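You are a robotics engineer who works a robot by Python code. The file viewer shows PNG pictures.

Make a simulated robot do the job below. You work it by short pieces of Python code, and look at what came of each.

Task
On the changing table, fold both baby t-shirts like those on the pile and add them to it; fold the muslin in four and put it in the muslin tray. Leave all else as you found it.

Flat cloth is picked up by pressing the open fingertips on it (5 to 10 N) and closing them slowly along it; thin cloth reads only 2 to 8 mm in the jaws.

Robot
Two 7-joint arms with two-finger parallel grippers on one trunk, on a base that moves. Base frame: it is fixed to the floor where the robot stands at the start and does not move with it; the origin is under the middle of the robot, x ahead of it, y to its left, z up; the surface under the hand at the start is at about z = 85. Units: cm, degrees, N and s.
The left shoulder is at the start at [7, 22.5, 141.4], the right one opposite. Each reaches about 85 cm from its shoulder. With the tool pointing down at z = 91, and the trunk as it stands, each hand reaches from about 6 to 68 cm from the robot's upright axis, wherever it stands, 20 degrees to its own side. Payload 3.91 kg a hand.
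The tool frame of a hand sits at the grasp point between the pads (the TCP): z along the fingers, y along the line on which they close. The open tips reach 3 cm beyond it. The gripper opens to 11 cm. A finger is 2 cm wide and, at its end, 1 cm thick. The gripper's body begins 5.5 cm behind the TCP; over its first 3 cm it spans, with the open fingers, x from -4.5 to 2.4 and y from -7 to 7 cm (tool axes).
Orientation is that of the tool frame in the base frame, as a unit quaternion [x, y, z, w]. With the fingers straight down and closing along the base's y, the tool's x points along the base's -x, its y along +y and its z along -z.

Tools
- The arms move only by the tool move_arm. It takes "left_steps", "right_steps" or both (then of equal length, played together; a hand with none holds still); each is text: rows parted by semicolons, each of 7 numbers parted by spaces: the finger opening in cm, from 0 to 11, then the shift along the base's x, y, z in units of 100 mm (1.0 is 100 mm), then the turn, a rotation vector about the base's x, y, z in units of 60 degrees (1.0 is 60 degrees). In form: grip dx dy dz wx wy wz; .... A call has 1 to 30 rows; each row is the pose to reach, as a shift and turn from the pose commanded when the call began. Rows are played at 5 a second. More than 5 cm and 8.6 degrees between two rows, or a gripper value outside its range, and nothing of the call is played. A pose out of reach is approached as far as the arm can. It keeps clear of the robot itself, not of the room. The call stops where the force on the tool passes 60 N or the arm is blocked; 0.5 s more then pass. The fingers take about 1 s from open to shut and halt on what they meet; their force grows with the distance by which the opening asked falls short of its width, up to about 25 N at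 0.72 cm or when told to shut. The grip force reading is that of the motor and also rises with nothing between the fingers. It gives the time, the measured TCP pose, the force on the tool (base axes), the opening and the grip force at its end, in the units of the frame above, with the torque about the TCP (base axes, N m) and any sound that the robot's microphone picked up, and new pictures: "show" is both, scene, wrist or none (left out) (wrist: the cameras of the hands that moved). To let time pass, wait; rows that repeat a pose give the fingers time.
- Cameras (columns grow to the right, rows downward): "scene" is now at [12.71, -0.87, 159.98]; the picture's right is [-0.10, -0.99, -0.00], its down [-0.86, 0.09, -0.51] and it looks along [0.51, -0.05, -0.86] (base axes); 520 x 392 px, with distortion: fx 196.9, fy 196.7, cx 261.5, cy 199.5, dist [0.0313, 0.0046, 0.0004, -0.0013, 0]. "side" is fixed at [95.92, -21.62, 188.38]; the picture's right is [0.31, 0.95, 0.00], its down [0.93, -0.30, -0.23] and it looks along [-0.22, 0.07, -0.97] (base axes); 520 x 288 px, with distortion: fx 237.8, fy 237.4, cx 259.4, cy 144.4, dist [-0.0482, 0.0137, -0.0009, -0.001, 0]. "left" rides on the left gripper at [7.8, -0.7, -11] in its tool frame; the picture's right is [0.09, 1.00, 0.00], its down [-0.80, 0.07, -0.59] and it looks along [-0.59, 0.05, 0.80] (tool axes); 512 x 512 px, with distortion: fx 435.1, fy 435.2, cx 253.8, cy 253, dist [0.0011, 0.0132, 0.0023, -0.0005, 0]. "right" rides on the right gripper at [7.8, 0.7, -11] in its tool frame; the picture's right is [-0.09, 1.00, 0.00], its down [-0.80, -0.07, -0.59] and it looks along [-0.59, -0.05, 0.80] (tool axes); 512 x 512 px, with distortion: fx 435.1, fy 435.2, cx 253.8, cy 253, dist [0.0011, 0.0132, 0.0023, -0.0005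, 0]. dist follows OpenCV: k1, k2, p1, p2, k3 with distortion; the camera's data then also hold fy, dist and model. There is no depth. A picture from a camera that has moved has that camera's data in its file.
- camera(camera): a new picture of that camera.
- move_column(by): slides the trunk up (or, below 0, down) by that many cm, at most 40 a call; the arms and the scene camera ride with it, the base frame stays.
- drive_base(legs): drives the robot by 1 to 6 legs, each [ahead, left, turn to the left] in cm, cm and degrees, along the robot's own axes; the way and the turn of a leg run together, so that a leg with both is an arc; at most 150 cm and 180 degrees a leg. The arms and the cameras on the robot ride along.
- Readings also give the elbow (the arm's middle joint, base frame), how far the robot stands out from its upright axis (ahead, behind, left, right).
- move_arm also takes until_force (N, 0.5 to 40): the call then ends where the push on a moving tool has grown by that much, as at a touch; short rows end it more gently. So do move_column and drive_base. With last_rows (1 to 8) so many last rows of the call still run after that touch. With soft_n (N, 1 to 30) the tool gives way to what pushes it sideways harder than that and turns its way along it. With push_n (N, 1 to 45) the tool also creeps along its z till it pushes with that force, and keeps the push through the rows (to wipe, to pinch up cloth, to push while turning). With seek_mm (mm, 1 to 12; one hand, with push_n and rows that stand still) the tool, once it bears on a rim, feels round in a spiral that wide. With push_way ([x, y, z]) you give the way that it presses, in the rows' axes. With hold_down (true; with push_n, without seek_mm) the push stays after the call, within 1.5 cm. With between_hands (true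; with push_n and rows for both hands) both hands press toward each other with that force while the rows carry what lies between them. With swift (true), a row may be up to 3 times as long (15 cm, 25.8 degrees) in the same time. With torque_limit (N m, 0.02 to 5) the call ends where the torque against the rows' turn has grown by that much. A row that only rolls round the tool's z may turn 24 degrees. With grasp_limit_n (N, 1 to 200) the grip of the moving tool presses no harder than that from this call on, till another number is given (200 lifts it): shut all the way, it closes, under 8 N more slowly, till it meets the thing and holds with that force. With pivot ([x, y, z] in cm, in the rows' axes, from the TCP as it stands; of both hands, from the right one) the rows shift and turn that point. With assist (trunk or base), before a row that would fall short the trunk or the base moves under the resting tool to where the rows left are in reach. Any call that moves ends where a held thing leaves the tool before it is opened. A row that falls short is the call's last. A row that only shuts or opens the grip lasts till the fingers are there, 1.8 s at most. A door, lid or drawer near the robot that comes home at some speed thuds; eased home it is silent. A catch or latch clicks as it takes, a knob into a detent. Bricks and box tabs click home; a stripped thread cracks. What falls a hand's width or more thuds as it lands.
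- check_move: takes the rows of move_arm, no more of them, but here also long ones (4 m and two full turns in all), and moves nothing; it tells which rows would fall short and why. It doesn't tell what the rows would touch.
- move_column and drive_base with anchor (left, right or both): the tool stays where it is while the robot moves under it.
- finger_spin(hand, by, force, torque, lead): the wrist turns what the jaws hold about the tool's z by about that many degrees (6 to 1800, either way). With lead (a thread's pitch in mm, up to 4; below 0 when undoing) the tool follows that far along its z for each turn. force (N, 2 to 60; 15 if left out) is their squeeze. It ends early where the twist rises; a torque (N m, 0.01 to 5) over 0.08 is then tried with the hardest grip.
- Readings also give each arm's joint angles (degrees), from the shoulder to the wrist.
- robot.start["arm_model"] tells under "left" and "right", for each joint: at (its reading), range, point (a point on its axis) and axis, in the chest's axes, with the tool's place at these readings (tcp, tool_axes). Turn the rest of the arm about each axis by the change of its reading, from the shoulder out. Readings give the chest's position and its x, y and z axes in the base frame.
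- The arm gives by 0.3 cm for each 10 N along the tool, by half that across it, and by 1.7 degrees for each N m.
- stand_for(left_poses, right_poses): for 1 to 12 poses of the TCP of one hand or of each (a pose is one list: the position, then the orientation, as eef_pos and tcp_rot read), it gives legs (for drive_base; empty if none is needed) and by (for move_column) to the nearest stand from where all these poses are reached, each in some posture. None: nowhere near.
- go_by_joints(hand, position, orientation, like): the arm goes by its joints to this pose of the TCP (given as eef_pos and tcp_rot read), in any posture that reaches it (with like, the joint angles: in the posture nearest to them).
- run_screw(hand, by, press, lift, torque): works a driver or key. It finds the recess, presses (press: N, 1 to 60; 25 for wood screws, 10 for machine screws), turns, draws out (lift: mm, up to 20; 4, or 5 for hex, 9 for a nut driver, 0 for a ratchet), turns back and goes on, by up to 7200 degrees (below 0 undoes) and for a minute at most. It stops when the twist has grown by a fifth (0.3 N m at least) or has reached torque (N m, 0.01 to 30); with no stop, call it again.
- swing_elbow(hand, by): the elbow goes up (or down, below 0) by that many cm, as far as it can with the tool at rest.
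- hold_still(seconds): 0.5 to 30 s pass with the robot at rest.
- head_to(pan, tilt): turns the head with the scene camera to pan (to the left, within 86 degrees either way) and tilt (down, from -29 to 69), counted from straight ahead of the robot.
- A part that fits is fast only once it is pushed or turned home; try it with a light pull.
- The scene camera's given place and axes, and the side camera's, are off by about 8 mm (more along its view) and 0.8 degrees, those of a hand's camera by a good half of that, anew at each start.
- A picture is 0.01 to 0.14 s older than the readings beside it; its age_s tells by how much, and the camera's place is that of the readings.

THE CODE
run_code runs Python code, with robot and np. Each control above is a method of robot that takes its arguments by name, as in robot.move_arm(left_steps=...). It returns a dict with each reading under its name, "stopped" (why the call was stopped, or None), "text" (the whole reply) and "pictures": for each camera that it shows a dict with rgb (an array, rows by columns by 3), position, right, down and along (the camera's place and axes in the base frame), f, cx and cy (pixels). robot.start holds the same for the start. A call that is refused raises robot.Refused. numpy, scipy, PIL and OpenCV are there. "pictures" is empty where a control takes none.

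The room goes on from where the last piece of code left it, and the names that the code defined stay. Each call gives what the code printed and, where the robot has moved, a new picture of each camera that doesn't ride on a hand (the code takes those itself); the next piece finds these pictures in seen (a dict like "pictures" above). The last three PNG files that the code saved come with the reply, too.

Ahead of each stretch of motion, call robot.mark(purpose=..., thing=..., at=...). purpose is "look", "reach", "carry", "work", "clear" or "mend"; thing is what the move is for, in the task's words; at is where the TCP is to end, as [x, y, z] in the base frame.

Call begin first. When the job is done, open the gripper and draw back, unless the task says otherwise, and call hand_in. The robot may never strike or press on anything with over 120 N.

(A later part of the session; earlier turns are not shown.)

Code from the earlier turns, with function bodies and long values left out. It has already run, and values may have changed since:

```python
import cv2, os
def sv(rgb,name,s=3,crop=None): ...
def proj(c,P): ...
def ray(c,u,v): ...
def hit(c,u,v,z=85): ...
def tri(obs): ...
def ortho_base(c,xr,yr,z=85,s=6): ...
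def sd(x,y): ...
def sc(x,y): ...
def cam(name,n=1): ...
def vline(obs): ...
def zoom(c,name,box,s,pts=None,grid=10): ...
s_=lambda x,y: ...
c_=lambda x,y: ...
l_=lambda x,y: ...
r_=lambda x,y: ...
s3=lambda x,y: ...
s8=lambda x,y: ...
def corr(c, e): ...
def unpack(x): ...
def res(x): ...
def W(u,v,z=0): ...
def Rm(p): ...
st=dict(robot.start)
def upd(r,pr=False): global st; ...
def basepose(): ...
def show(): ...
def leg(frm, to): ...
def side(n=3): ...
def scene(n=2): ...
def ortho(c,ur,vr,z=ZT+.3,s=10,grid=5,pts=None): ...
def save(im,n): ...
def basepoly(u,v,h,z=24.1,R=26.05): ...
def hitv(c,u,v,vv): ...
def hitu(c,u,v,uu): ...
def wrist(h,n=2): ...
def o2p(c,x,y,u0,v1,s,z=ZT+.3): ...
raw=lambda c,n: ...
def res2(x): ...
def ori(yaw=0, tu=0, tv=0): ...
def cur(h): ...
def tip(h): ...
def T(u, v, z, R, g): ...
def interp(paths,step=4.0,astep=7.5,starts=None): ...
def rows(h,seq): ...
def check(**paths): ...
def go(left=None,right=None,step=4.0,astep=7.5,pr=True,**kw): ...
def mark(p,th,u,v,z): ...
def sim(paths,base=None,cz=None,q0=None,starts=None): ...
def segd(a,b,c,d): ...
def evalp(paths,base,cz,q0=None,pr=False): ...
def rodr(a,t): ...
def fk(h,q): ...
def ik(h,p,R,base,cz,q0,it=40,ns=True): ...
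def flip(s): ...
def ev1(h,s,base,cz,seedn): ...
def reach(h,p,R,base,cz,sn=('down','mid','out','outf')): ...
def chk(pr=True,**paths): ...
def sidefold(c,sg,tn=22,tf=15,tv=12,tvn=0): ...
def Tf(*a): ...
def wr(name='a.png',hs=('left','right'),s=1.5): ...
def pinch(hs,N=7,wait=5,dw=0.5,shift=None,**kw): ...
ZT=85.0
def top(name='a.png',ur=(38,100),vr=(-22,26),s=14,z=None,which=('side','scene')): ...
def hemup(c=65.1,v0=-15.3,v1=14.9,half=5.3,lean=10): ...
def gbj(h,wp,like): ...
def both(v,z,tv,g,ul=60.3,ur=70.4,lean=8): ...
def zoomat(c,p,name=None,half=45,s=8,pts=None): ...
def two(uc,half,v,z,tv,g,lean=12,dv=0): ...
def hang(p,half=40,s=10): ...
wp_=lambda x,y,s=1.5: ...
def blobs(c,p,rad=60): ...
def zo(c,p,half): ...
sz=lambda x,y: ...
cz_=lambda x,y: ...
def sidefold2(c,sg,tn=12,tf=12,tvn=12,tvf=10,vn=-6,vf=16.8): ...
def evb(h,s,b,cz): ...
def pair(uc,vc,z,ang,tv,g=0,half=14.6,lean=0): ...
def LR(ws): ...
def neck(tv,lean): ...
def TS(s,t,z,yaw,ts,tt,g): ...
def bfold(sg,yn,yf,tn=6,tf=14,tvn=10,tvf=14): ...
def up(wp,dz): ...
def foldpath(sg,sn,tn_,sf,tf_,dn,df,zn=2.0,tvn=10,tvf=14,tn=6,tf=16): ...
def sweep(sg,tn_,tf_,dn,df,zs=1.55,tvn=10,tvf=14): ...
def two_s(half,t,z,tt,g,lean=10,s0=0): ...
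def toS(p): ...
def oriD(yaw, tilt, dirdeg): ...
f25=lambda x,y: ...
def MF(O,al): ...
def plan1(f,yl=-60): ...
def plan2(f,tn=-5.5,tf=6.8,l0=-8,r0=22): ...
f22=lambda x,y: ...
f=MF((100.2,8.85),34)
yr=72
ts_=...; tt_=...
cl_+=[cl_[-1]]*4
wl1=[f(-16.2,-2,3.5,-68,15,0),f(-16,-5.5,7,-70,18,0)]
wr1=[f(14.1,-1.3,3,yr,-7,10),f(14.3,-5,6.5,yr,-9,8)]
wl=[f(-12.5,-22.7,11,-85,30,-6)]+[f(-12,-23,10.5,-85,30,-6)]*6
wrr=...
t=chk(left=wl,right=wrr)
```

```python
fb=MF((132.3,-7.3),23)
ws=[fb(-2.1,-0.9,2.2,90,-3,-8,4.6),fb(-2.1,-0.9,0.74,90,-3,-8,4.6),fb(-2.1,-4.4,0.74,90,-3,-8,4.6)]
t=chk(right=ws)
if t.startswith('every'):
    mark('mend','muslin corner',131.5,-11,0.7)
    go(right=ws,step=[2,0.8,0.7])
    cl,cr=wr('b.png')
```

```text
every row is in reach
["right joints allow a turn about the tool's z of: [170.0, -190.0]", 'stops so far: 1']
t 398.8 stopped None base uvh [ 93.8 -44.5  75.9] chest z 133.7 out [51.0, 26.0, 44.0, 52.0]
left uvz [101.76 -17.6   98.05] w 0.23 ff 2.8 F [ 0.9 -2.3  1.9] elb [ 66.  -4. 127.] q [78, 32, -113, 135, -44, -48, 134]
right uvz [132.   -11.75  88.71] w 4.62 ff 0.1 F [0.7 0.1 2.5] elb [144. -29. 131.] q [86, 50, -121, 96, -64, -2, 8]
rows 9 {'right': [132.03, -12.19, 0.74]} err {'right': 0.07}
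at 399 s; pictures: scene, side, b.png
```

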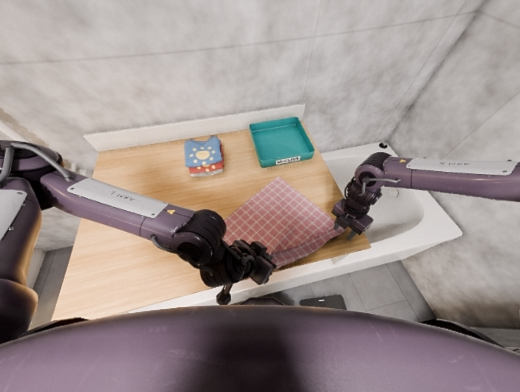

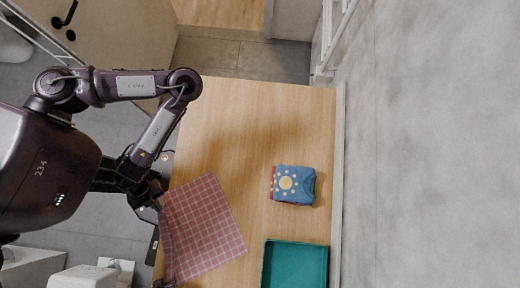

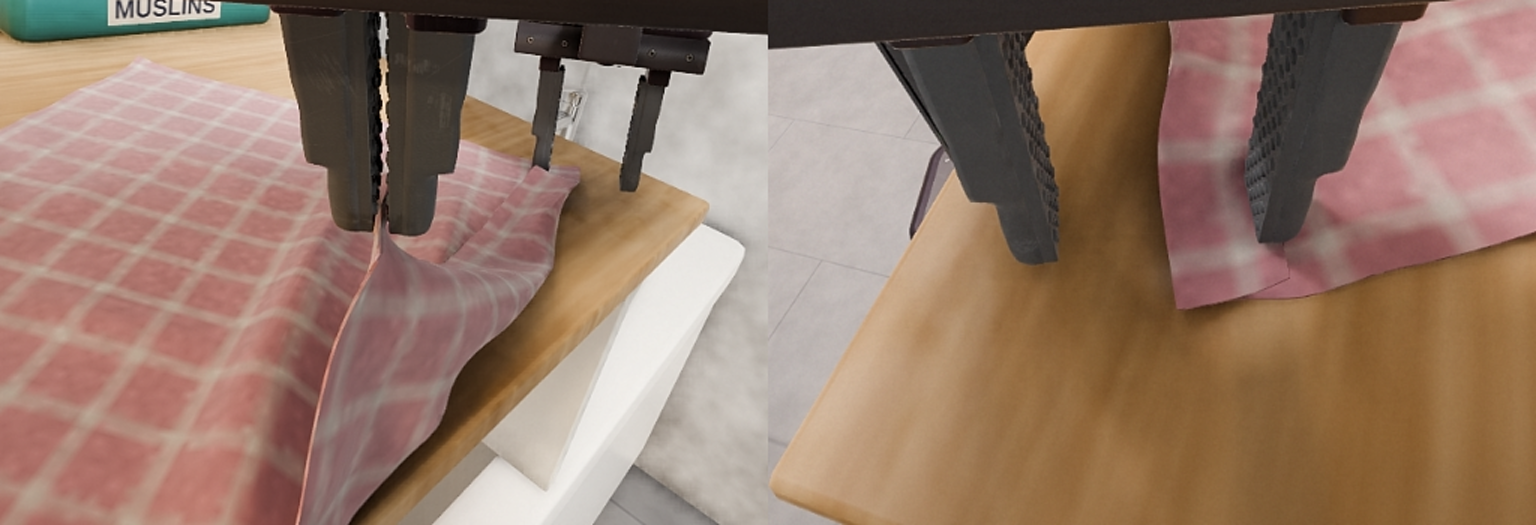

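```python
cr=wrist('right',3); cl=wrist('left',3); cs=side(3)
save(np.hstack([ortho(cr,(124,138),(-18,-4),z=ZT+.4,s=50,grid=1),ortho(cl,(112,138),(-24,-4),z=ZT+.6,s=35,grid=2)]),'a.png')
save(cv2.resize(cr['rgb'][:400][::-1,::-1],None,fx=2.5,fy=2.5,interpolation=cv2.INTER_CUBIC),'b.png')
```

```text
at 399 s; pictures: a.png, b.png
```

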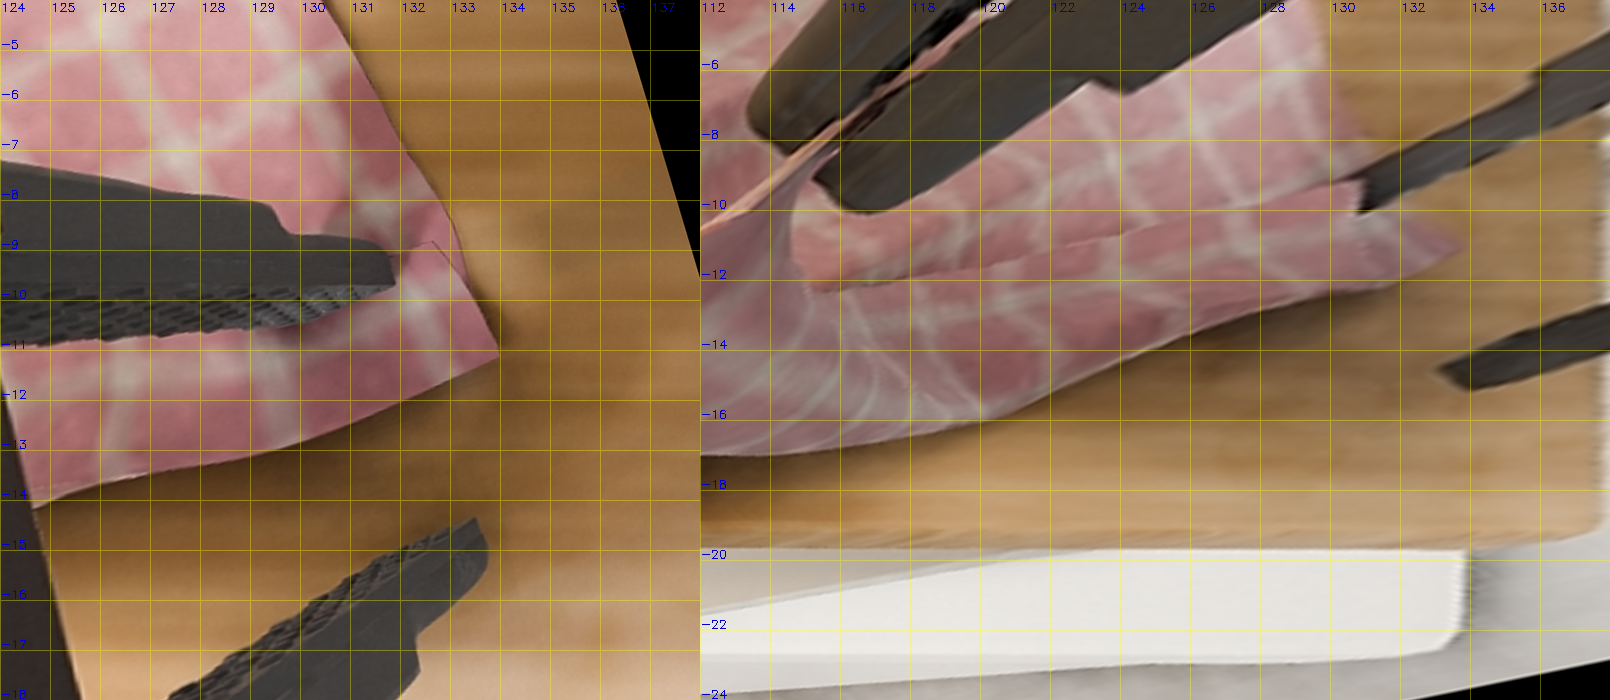

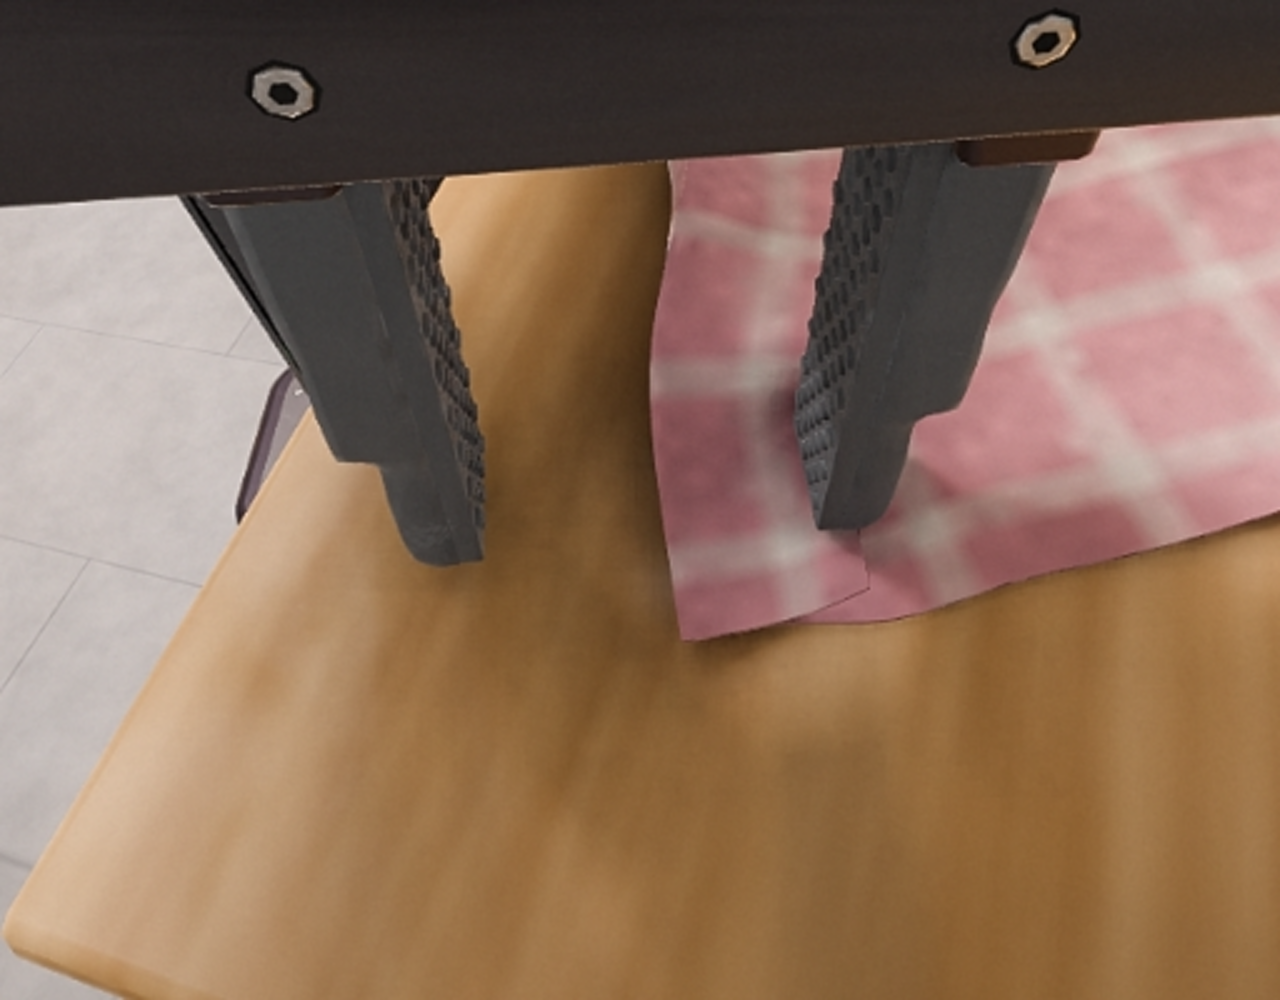

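```python
Rl=cur('left')[1]
Rl2=f(0,0,0,-88,34,-6)[1]
wl=[T(104,-17.3,14,Rl2,0),T(104.8,-17.5,18,Rl2,0),T(105,-17.5,18.5,Rl2,0),T(105,-17.5,18.5,Rl2,0)]
wrr=[fb(-2.1,-4.4,0.74,90,-3,-8,4.6),fb(-2.1,-4.4,0.74,90,-3,-8,4.6),fb(-2.3,-4.2,1.7,90,-3,-8,4.6),fb(-3.5,-2.2,2.2,90,-3,-8,4.6)]
sim({'left':wl})
t=chk(left=wl,right=wrr)
if t.startswith('every'):
    go(left=wl,right=wrr,step=1.2)
    cl,cr=wr('b.png')
```

```text
l [102. -18. 101.] err 0.0 [  77   31 -107  138  -52  -50  138] elb [ 67.  -4. 127.] wr [ 93. -22. 117.]
l [103. -18. 105.] err 0.0 [  85   25 -102  141  -65  -43  156] elb [ 70.  -2. 131.] wr [ 93. -23. 121.]
l [103. -18. 106.] err 0.0 [  87   24 -102  141  -65  -42  158] elb [ 71.  -2. 132.] wr [ 94. -23. 122.]
l [103. -18. 106.] err 0.0 [  87   24 -102  141  -65  -42  158] elb [ 71.  -2. 132.] wr [ 94. -23. 122.]
every row is in reach
["left joints allow a turn about the tool's z of: [280.0, -20.0]", "right joints allow a turn about the tool's z of: [170.0, -190.0]", 'stops so far: 1']
t 401.6 stopped None base uvh [ 93.8 -44.5  75.9] chest z 133.37 out [52.0, 26.0, 40.0, 51.0]
left uvz [103.43 -18.08 106.  ] w 0.23 ff 2.9 F [ 1.  -2.3 -1. ] elb [ 70.  -3. 132.] q [87, 24, -100, 142, -67, -41, 159]
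right uvz [129.91 -10.26  90.17] w 4.62 ff 0.1 F [ 2.8 -1.5  0.7] elb [143. -27. 132.] q [88, 47, -121, 97, -65, 0, 12]
rows 10 {'left': [104.98, -17.39, 18.52], 'right': [129.92, -10.7, 2.2]} err {'left': 0.12, 'right': 0.01}
at 402 s; pictures: scene, side, b.png
```

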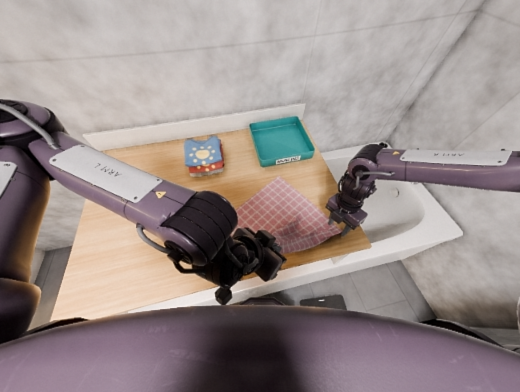

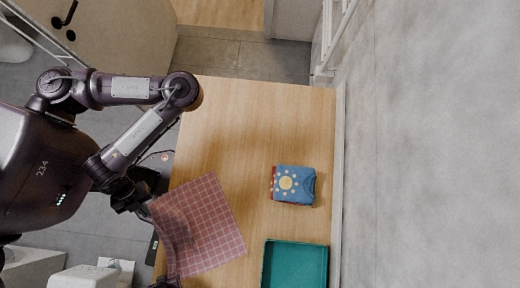

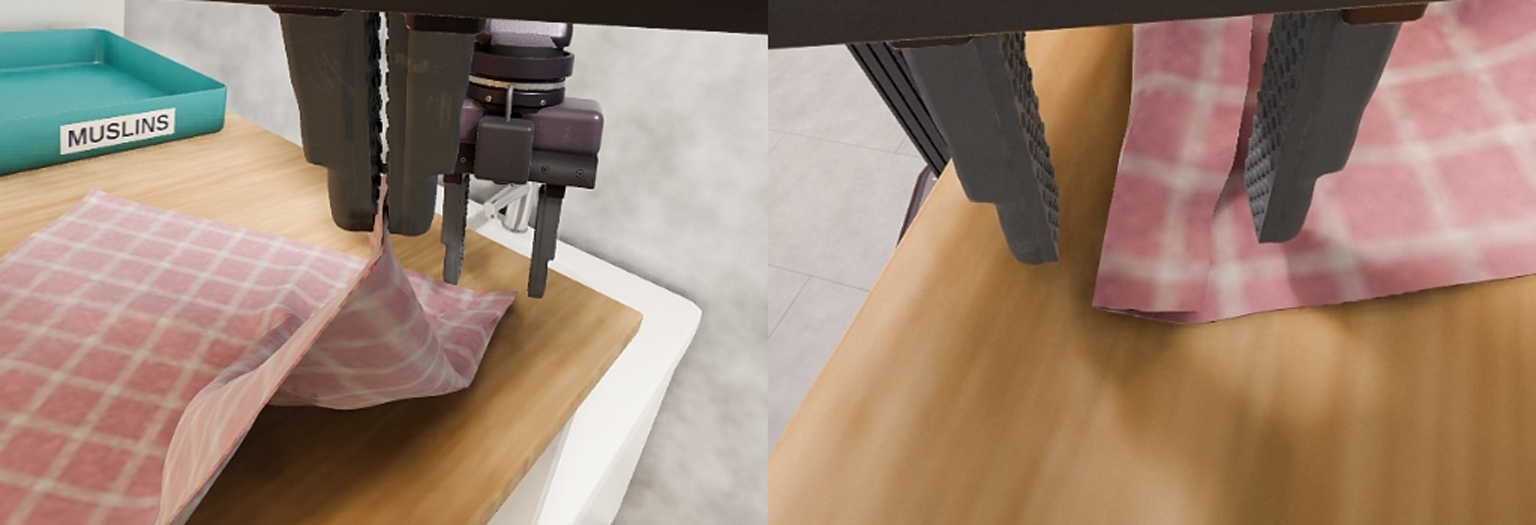

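```python
cr=wrist('right',3); cl=wrist('left',3); cs=side(4); cc=scene(4)
save(np.hstack([ortho(cr,(116,136),(-20,-2),z=ZT+.3,s=38,grid=2),ortho(cl,(116,136),(-20,-2),z=ZT+.3,s=38,grid=2)]),'a.png')
save(np.hstack([ortho(cs,(110,136),(-22,0),z=ZT+.3,s=29,grid=2),ortho(cc,(110,136),(-22,0),z=ZT+.3,s=29,grid=2)]),'c.png')
save(cv2.resize(cr['rgb'][:400][::-1,::-1],None,fx=2.5,fy=2.5,interpolation=cv2.INTER_CUBIC),'b.png')
print(Rm(cr['position']),Rm(cl['position']))
```

```text
[137.54281404  -6.28764102 100.63459102] [ 92.39422217 -25.68334106 110.54547004]
at 402 s; pictures: a.png, c.png, b.png
```

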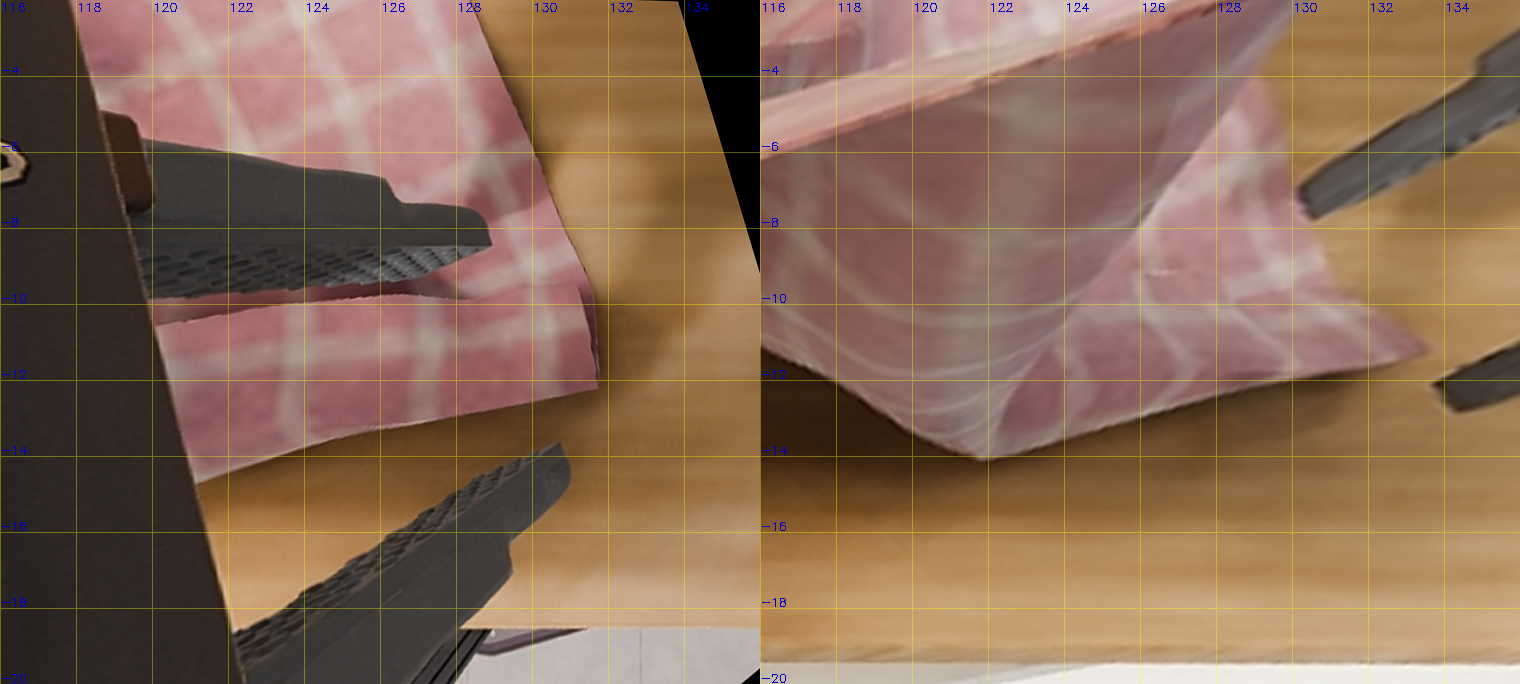

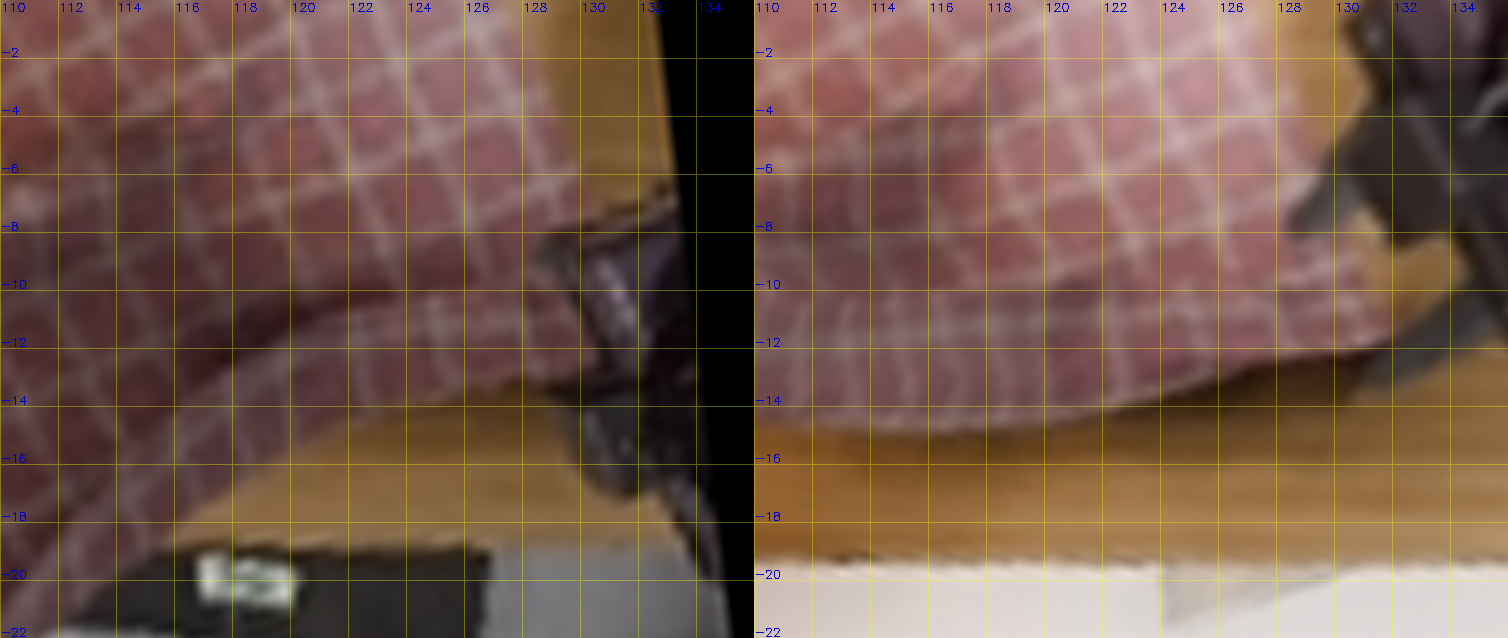

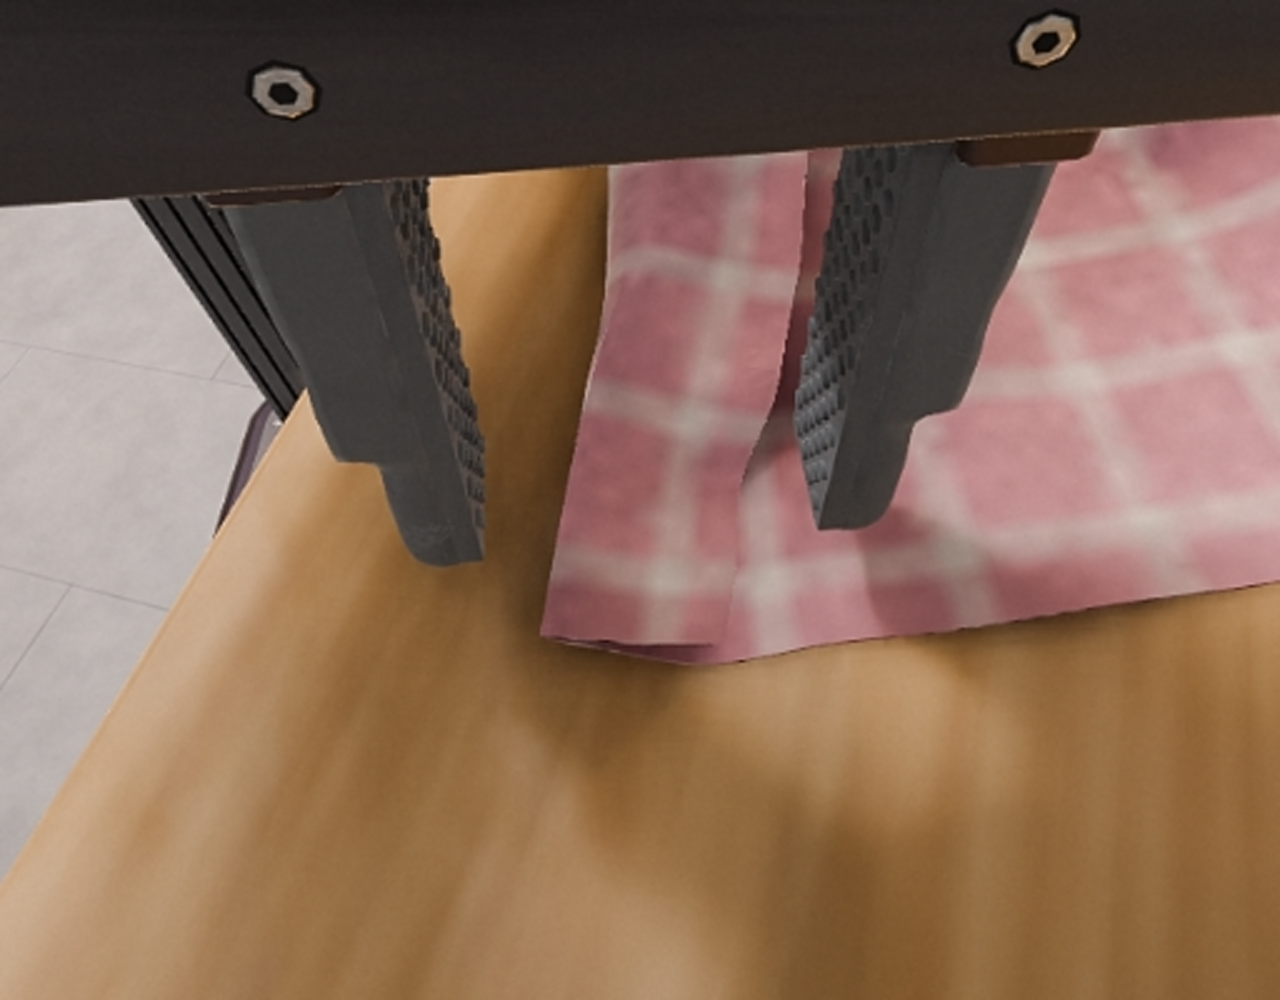

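```python
fb=MF((131.4,-9.5),10)
ws=[fb(-6.5,-0.3,4.2,90,-6,-2,6.1),fb(-9.1,-0.75,3.8,90,-6,0,6.1),fb(-9.1,-0.75,0.6,90,-6,0,6.1),fb(-9.1,-0.75,0.58,90,-6,0,6.1)]
ws+=[fb(-9.1,-0.75-1.75*(i+1)/7,0.58,90,-6,0,6.1-3.7*(i+1)/7) for i in range(7)]
ws+=[fb(-9.1,-2.5,0.58,90,-6,0,2.4)]*2
t=chk(right=ws)
if t.startswith('every'):
    mark('mend','muslin corner',129.8,-12.3,0.6)
    go(right=ws,step=1.6)
    cl,cr=wr('b.png')
```

```text
every row is in reach
["right joints allow a turn about the tool's z of: [150.0, -210.0]", 'stops so far: 1']
t 405.2 stopped None base uvh [ 93.8 -44.5  75.9] chest z 133.73 out [46.0, 26.0, 40.0, 53.0]
left uvz [103.44 -18.11 105.98] w 0.23 ff 2.3 F [ 0.8 -1.8  0.6] elb [ 70.  -3. 132.] q [86, 25, -101, 142, -66, -42, 158]
right uvz [123.26 -13.46  88.56] w 2.23 ff 0.1 F [1.5 0.7 1.4] elb [144. -30. 130.] q [81, 52, -118, 109, -55, -10, 29]
rows 18 {'right': [122.95, -13.53, 0.58]} err {'right': 0.09}
at 405 s; pictures: scene, side, b.png
```

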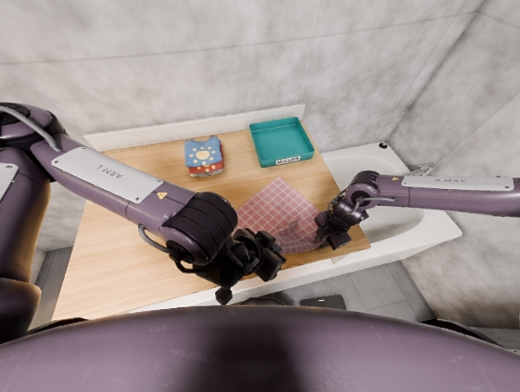

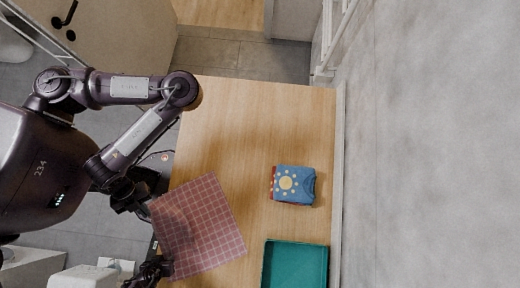

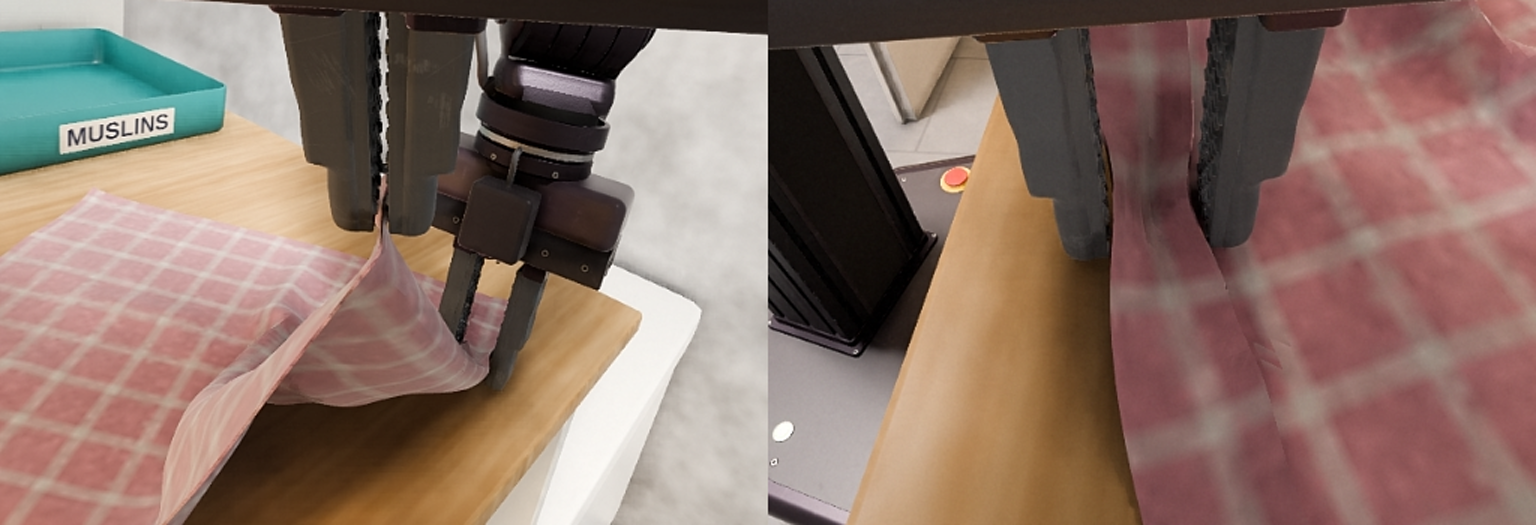

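```python
ws=[fb(-9.1,-2.72,0.55,90,-6,0,1.85),fb(-9.1,-2.95,0.55,90,-6,0,1.3),fb(-9.1,-2.95,0.55,90,-6,0,1.3),fb(-9.1,-2.95,0.55,90,-6,0,1.3)]
go(right=ws)
cr=wrist('right',2); cl=wrist('left',2)
save(np.hstack([cv2.resize(np.ascontiguousarray(cl['rgb'][::-1,::-1][250:450,230:430]),None,fx=4,fy=4,interpolation=cv2.INTER_CUBIC),cv2.resize(np.ascontiguousarray(cr['rgb'][::-1,::-1][112:512,100:450]),None,fx=2,fy=2,interpolation=cv2.INTER_CUBIC)]),'b.png')
```

```text
["right joints allow a turn about the tool's z of: [150.0, -210.0]", 'stops so far: 1']
t 406.1 stopped None base uvh [ 93.8 -44.5  75.9] chest z 133.73 out [45.0, 26.0, 40.0, 53.0]
left uvz [103.46 -18.11 105.98] w 0.23 ff 3.1 F [ 0.7 -1.9  0.5] elb [ 70.  -3. 132.] q [86, 25, -101, 142, -66, -42, 158]
right uvz [123.19 -13.93  88.55] w 1.22 ff 0.2 F [-0.   0.1  1.5] elb [144. -30. 130.] q [81, 52, -118, 110, -55, -12, 30]
rows 4 {'right': [122.9, -13.99, 0.56]} err {'right': 0.07}
at 406 s; pictures: scene, side, b.png
```

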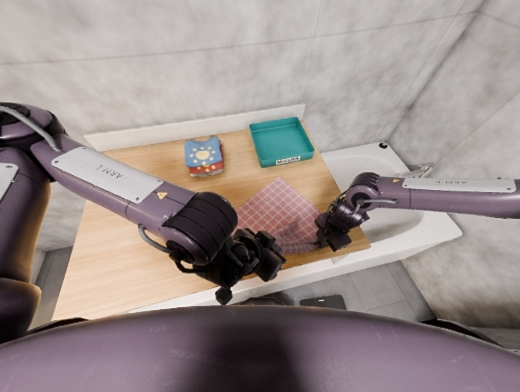

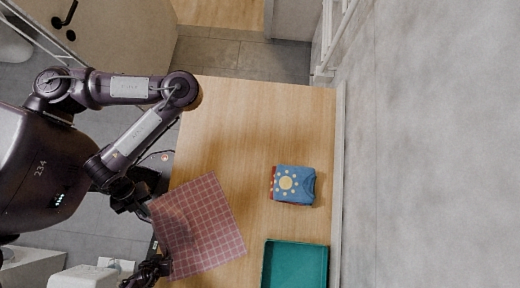

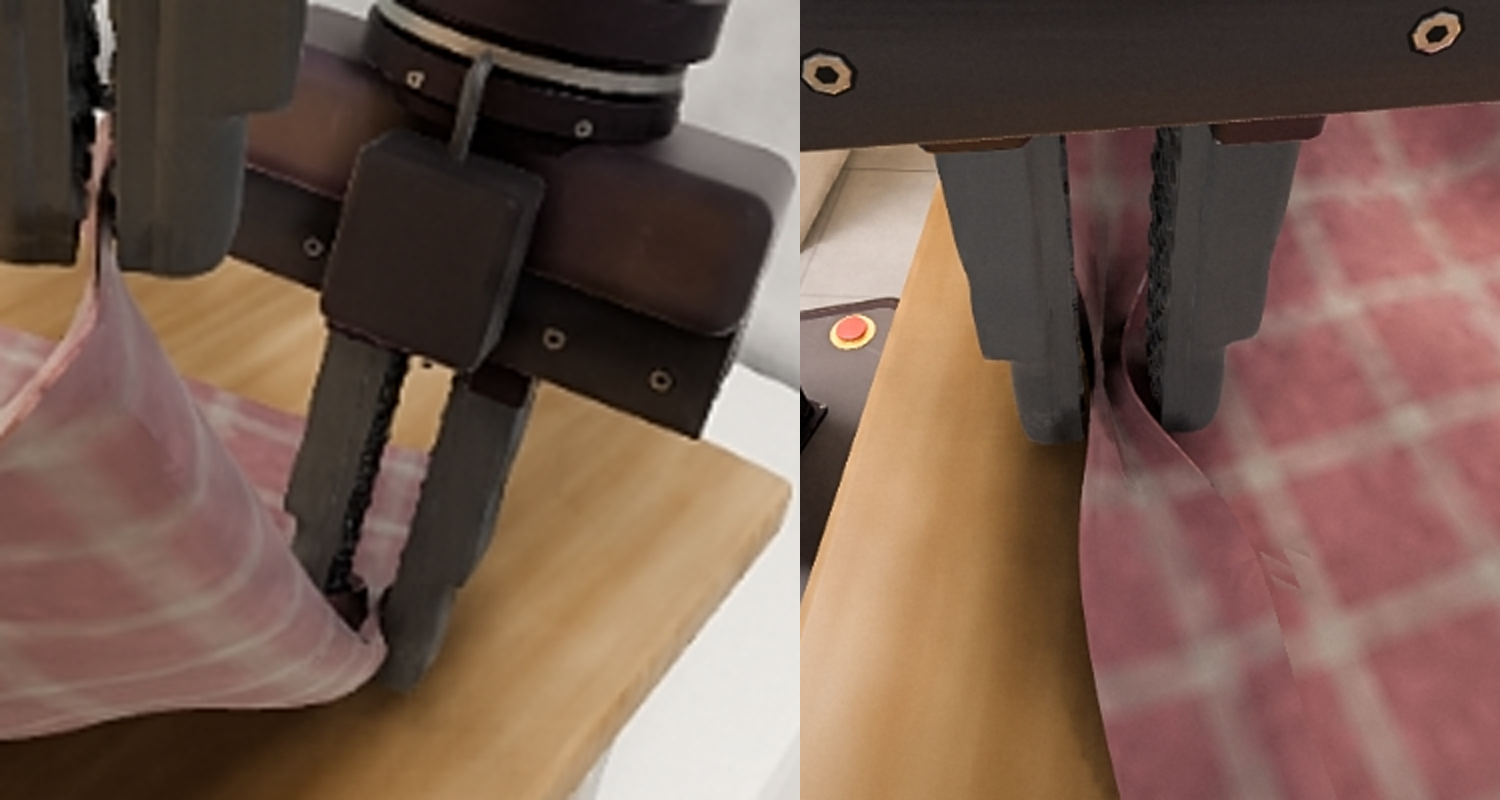

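```python
ws=[fb(-9.1,-2.6,0.8,90,-6,0,3.2),fb(-9.1,-2.6,1.6,90,-6,0,4.0),fb(-7.5,-2.2,4.0,92,-5,0,4.0),fb(-2.6,-0.8,3.0,98,-2,0,2.6)]
t=chk(right=ws)
if t.startswith('every'):
    go(right=ws,step=1.8)
cr=wrist('right',3); cl=wrist('left',3)
save(np.hstack([ortho(cr,(120,138),(-20,-2),z=ZT+.5,s=40,grid=1),ortho(cl,(120,138),(-20,-2),z=ZT+.5,s=40,grid=2)]),'a.png')
save(cv2.resize(cr['rgb'][:400][::-1,::-1],None,fx=2.2,fy=2.2,interpolation=cv2.INTER_CUBIC),'b.png')
```

```text
every row is in reach
["right joints allow a turn about the tool's z of: [160.0, -190.0]", 'stops so far: 1']
t 408.1 stopped None base uvh [ 93.8 -44.5  75.9] chest z 133.73 out [48.0, 26.0, 40.0, 54.0]
left uvz [103.45 -18.13 105.98] w 0.23 ff 2.4 F [ 0.3 -2.6  0. ] elb [ 70.  -3. 132.] q [86, 25, -101, 142, -66, -42, 158]
right uvz [129.11 -10.75  90.99] w 2.62 ff 0.0 F [ 1.3 -1.7  1.7] elb [145. -31. 132.] q [86, 55, -118, 105, -60, -8, 15]
rows 7 {'right': [129.0, -10.75, 2.99]} err {'right': 0.04}
at 408 s; pictures: scene, side, a.png, b.png
```

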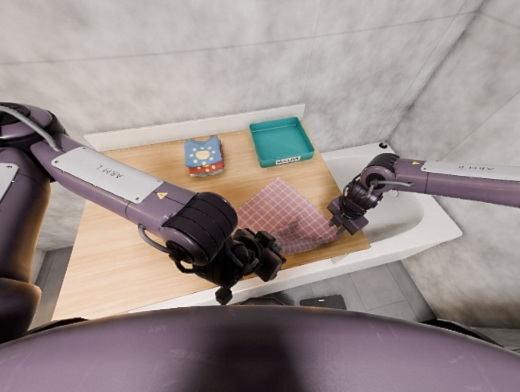

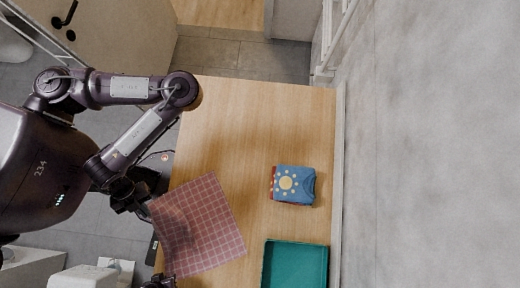

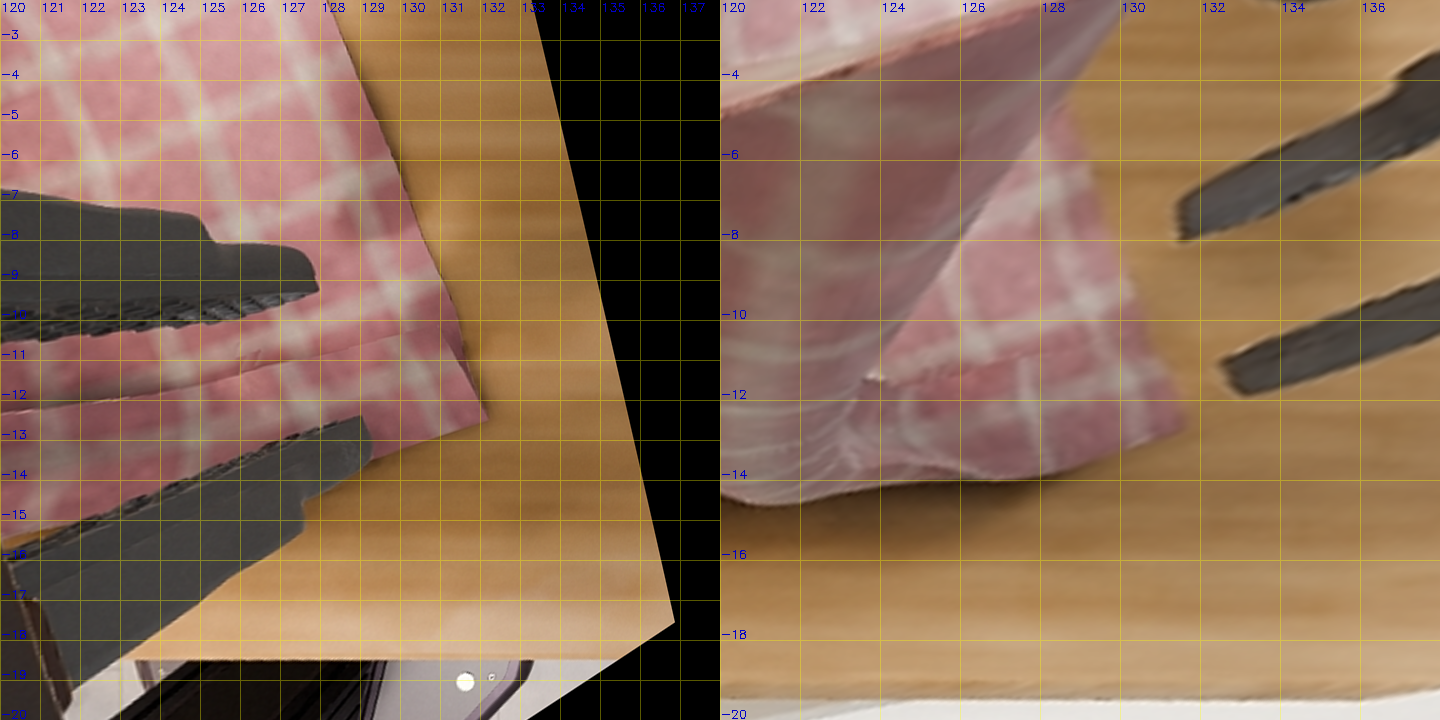

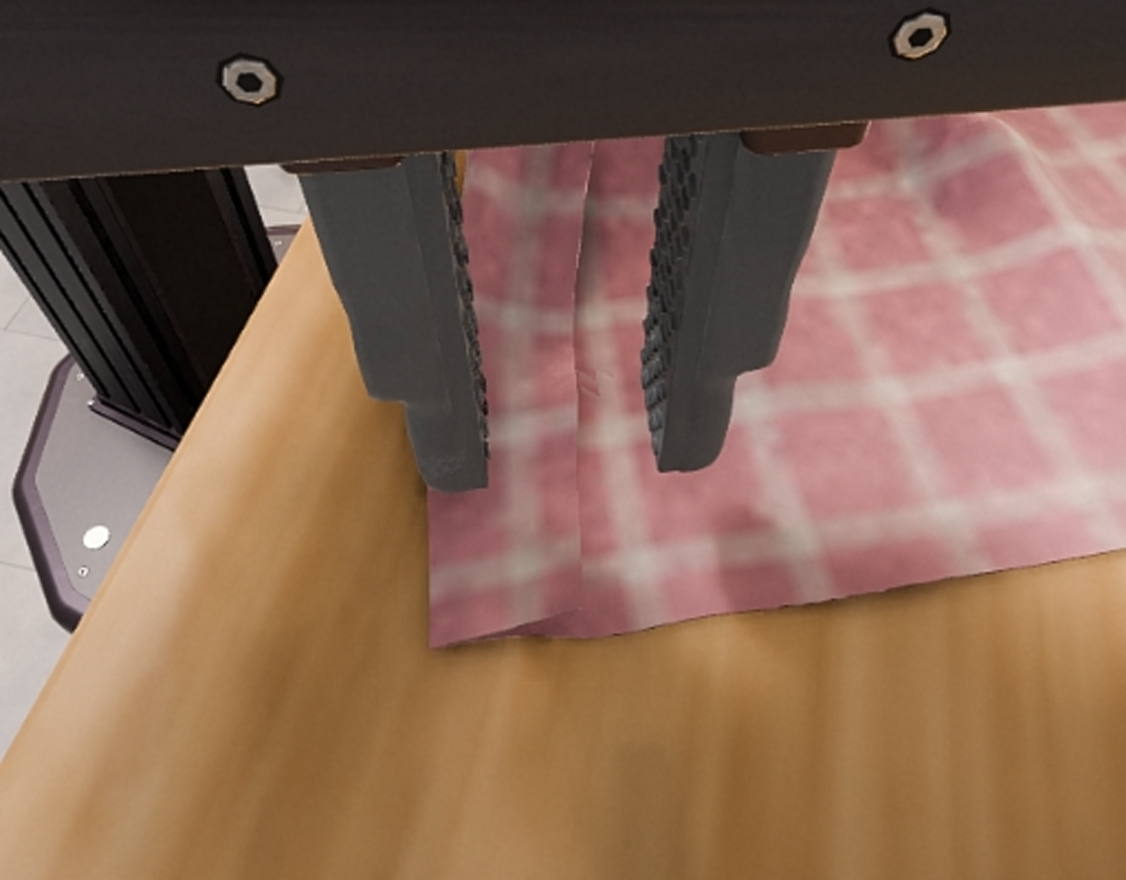

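```python
fb=MF((131.0,-10.2),14)
go(right=[fb(-2.1,0.1,1.6,90,-1,0,1.3),fb(-2.1,0.1,0.65,90,0,0,1.3)],step=1.0)
ws=[fb(-2.1,0.1,0.65,90,0,0,1.3)]*4+[fb(-2.1,0.1-2.65*(i+1)/12,0.65,90,0,0,1.3+5.3*(i+1)/12) for i in range(12)]
ws+=[ws[-1]]*2
go(right=ws,push_n=6)
cr=wrist('right',3)
save(cv2.resize(cr['rgb'][:400][::-1,::-1],None,fx=2.2,fy=2.2,interpolation=cv2.INTER_CUBIC),'b.png')
```

```text
["right joints allow a turn about the tool's z of: [160.0, -200.0]", 'stops so far: 1']
t 409.2 stopped None base uvh [ 93.8 -44.5  75.9] chest z 133.63 out [48.0, 26.0, 40.0, 53.0]
left uvz [103.44 -18.09 105.98] w 0.23 ff 3.4 F [ 0.5 -2.   0. ] elb [ 70.  -3. 132.] q [86, 25, -101, 142, -66, -42, 158]
right uvz [128.91 -10.62  88.62] w 1.31 ff 0.0 F [ 0.4 -0.5  1.6] elb [144. -30. 131.] q [84, 52, -119, 102, -57, -10, 21]
rows 3 {'right': [128.9, -10.62, 0.62]} err {'right': 0.04}
["right joints allow a turn about the tool's z of: [160.0, -200.0]", 'stops so far: 1']
t 412.9 stopped None base uvh [ 93.8 -44.5  75.9] chest z 133.64 out [46.0, 26.0, 40.0, 54.0]
left uvz [103.44 -18.11 105.99] w 0.23 ff 2.3 F [ 0.5 -2.1  0. ] elb [ 70.  -3. 132.] q [86, 25, -101, 142, -66, -42, 158]
right uvz [129.59 -13.1   88.18] w 6.53 ff 0.0 F [0.8 1.4 6.6] elb [145. -31. 131.] q [84, 56, -120, 106, -56, -13, 20]
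rows 18 {'right': [129.6, -13.11, 0.18]} err {'right': 0.48}
at 413 s; pictures: scene, side, b.png
```

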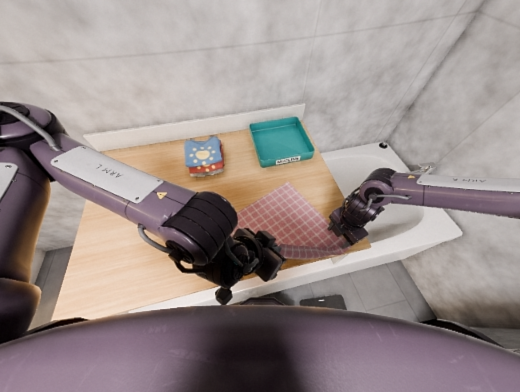

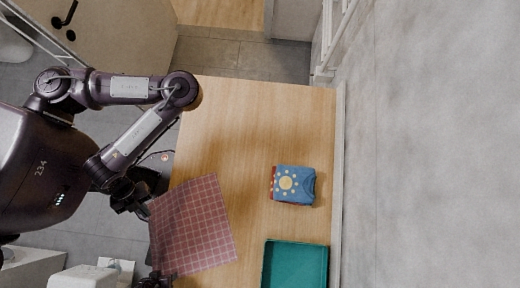

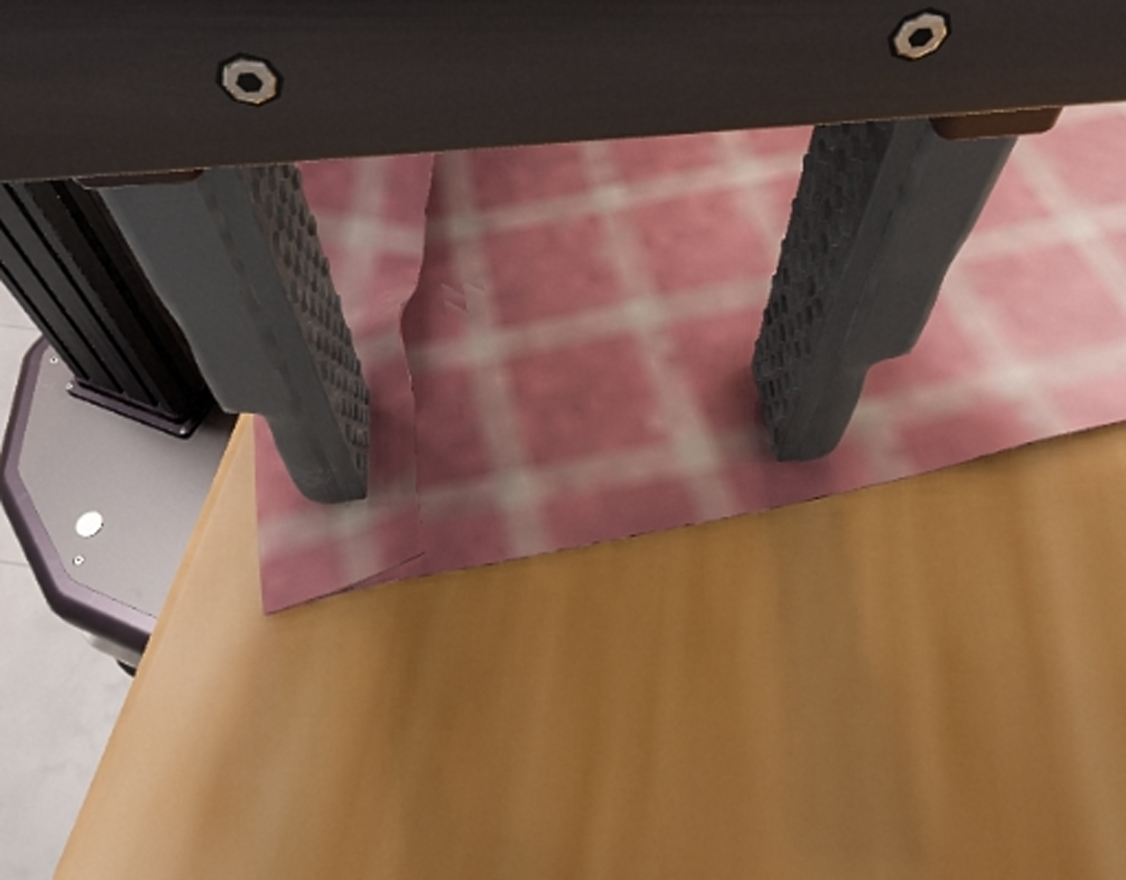

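```python
fb=MF((131.0,-10.2),14)
ws=[fb(-2.1,-2.55,2.0,90,-2,0,6.6),fb(-6.5,-4.2,7.5,86,-16,0,4.5)]
t=chk(right=ws)
if t.startswith('every'):
    go(right=ws,step=2)
cr=wrist('right',3); cl=wrist('left',3); cs=side(4); cc=scene(4)
save(np.hstack([ortho(cs,(80,138),(-28,20),z=ZT+.3,s=13),ortho(cc,(80,138),(-28,20),z=ZT+.3,s=13)]),'a.png')
save(np.hstack([cv2.resize(c['rgb'][:380][::-1,::-1],None,fx=1.55,fy=1.55,interpolation=cv2.INTER_CUBIC) for c in (cl,cr)]),'b.png')
save(np.hstack([zoom(cs,None,(135,195,205,288),9),zoom(cc,None,(270,200,345,293),9)]),'c.png')
```

```text
every row is in reach
["right joints allow a turn about the tool's z of: [150.0, -200.0]", 'stops so far: 1']
t 414.5 stopped None base uvh [ 93.8 -44.5  75.9] chest z 133.63 out [45.0, 26.0, 40.0, 57.0]
left uvz [103.45 -18.08 105.98] w 0.23 ff 2.6 F [-0.7 -1.4  0.6] elb [ 70.  -3. 132.] q [86, 25, -101, 142, -66, -42, 158]
right uvz [126.5  -15.61  95.27] w 4.53 ff 0.1 F [ 1.5 -1.2  1. ] elb [147. -37. 132.] q [88, 67, -114, 115, -62, 4, 22]
rows 5 {'right': [125.7, -15.81, 7.38]} err {'right': 0.12}
at 415 s; pictures: scene, side, a.png, b.png, c.png
```

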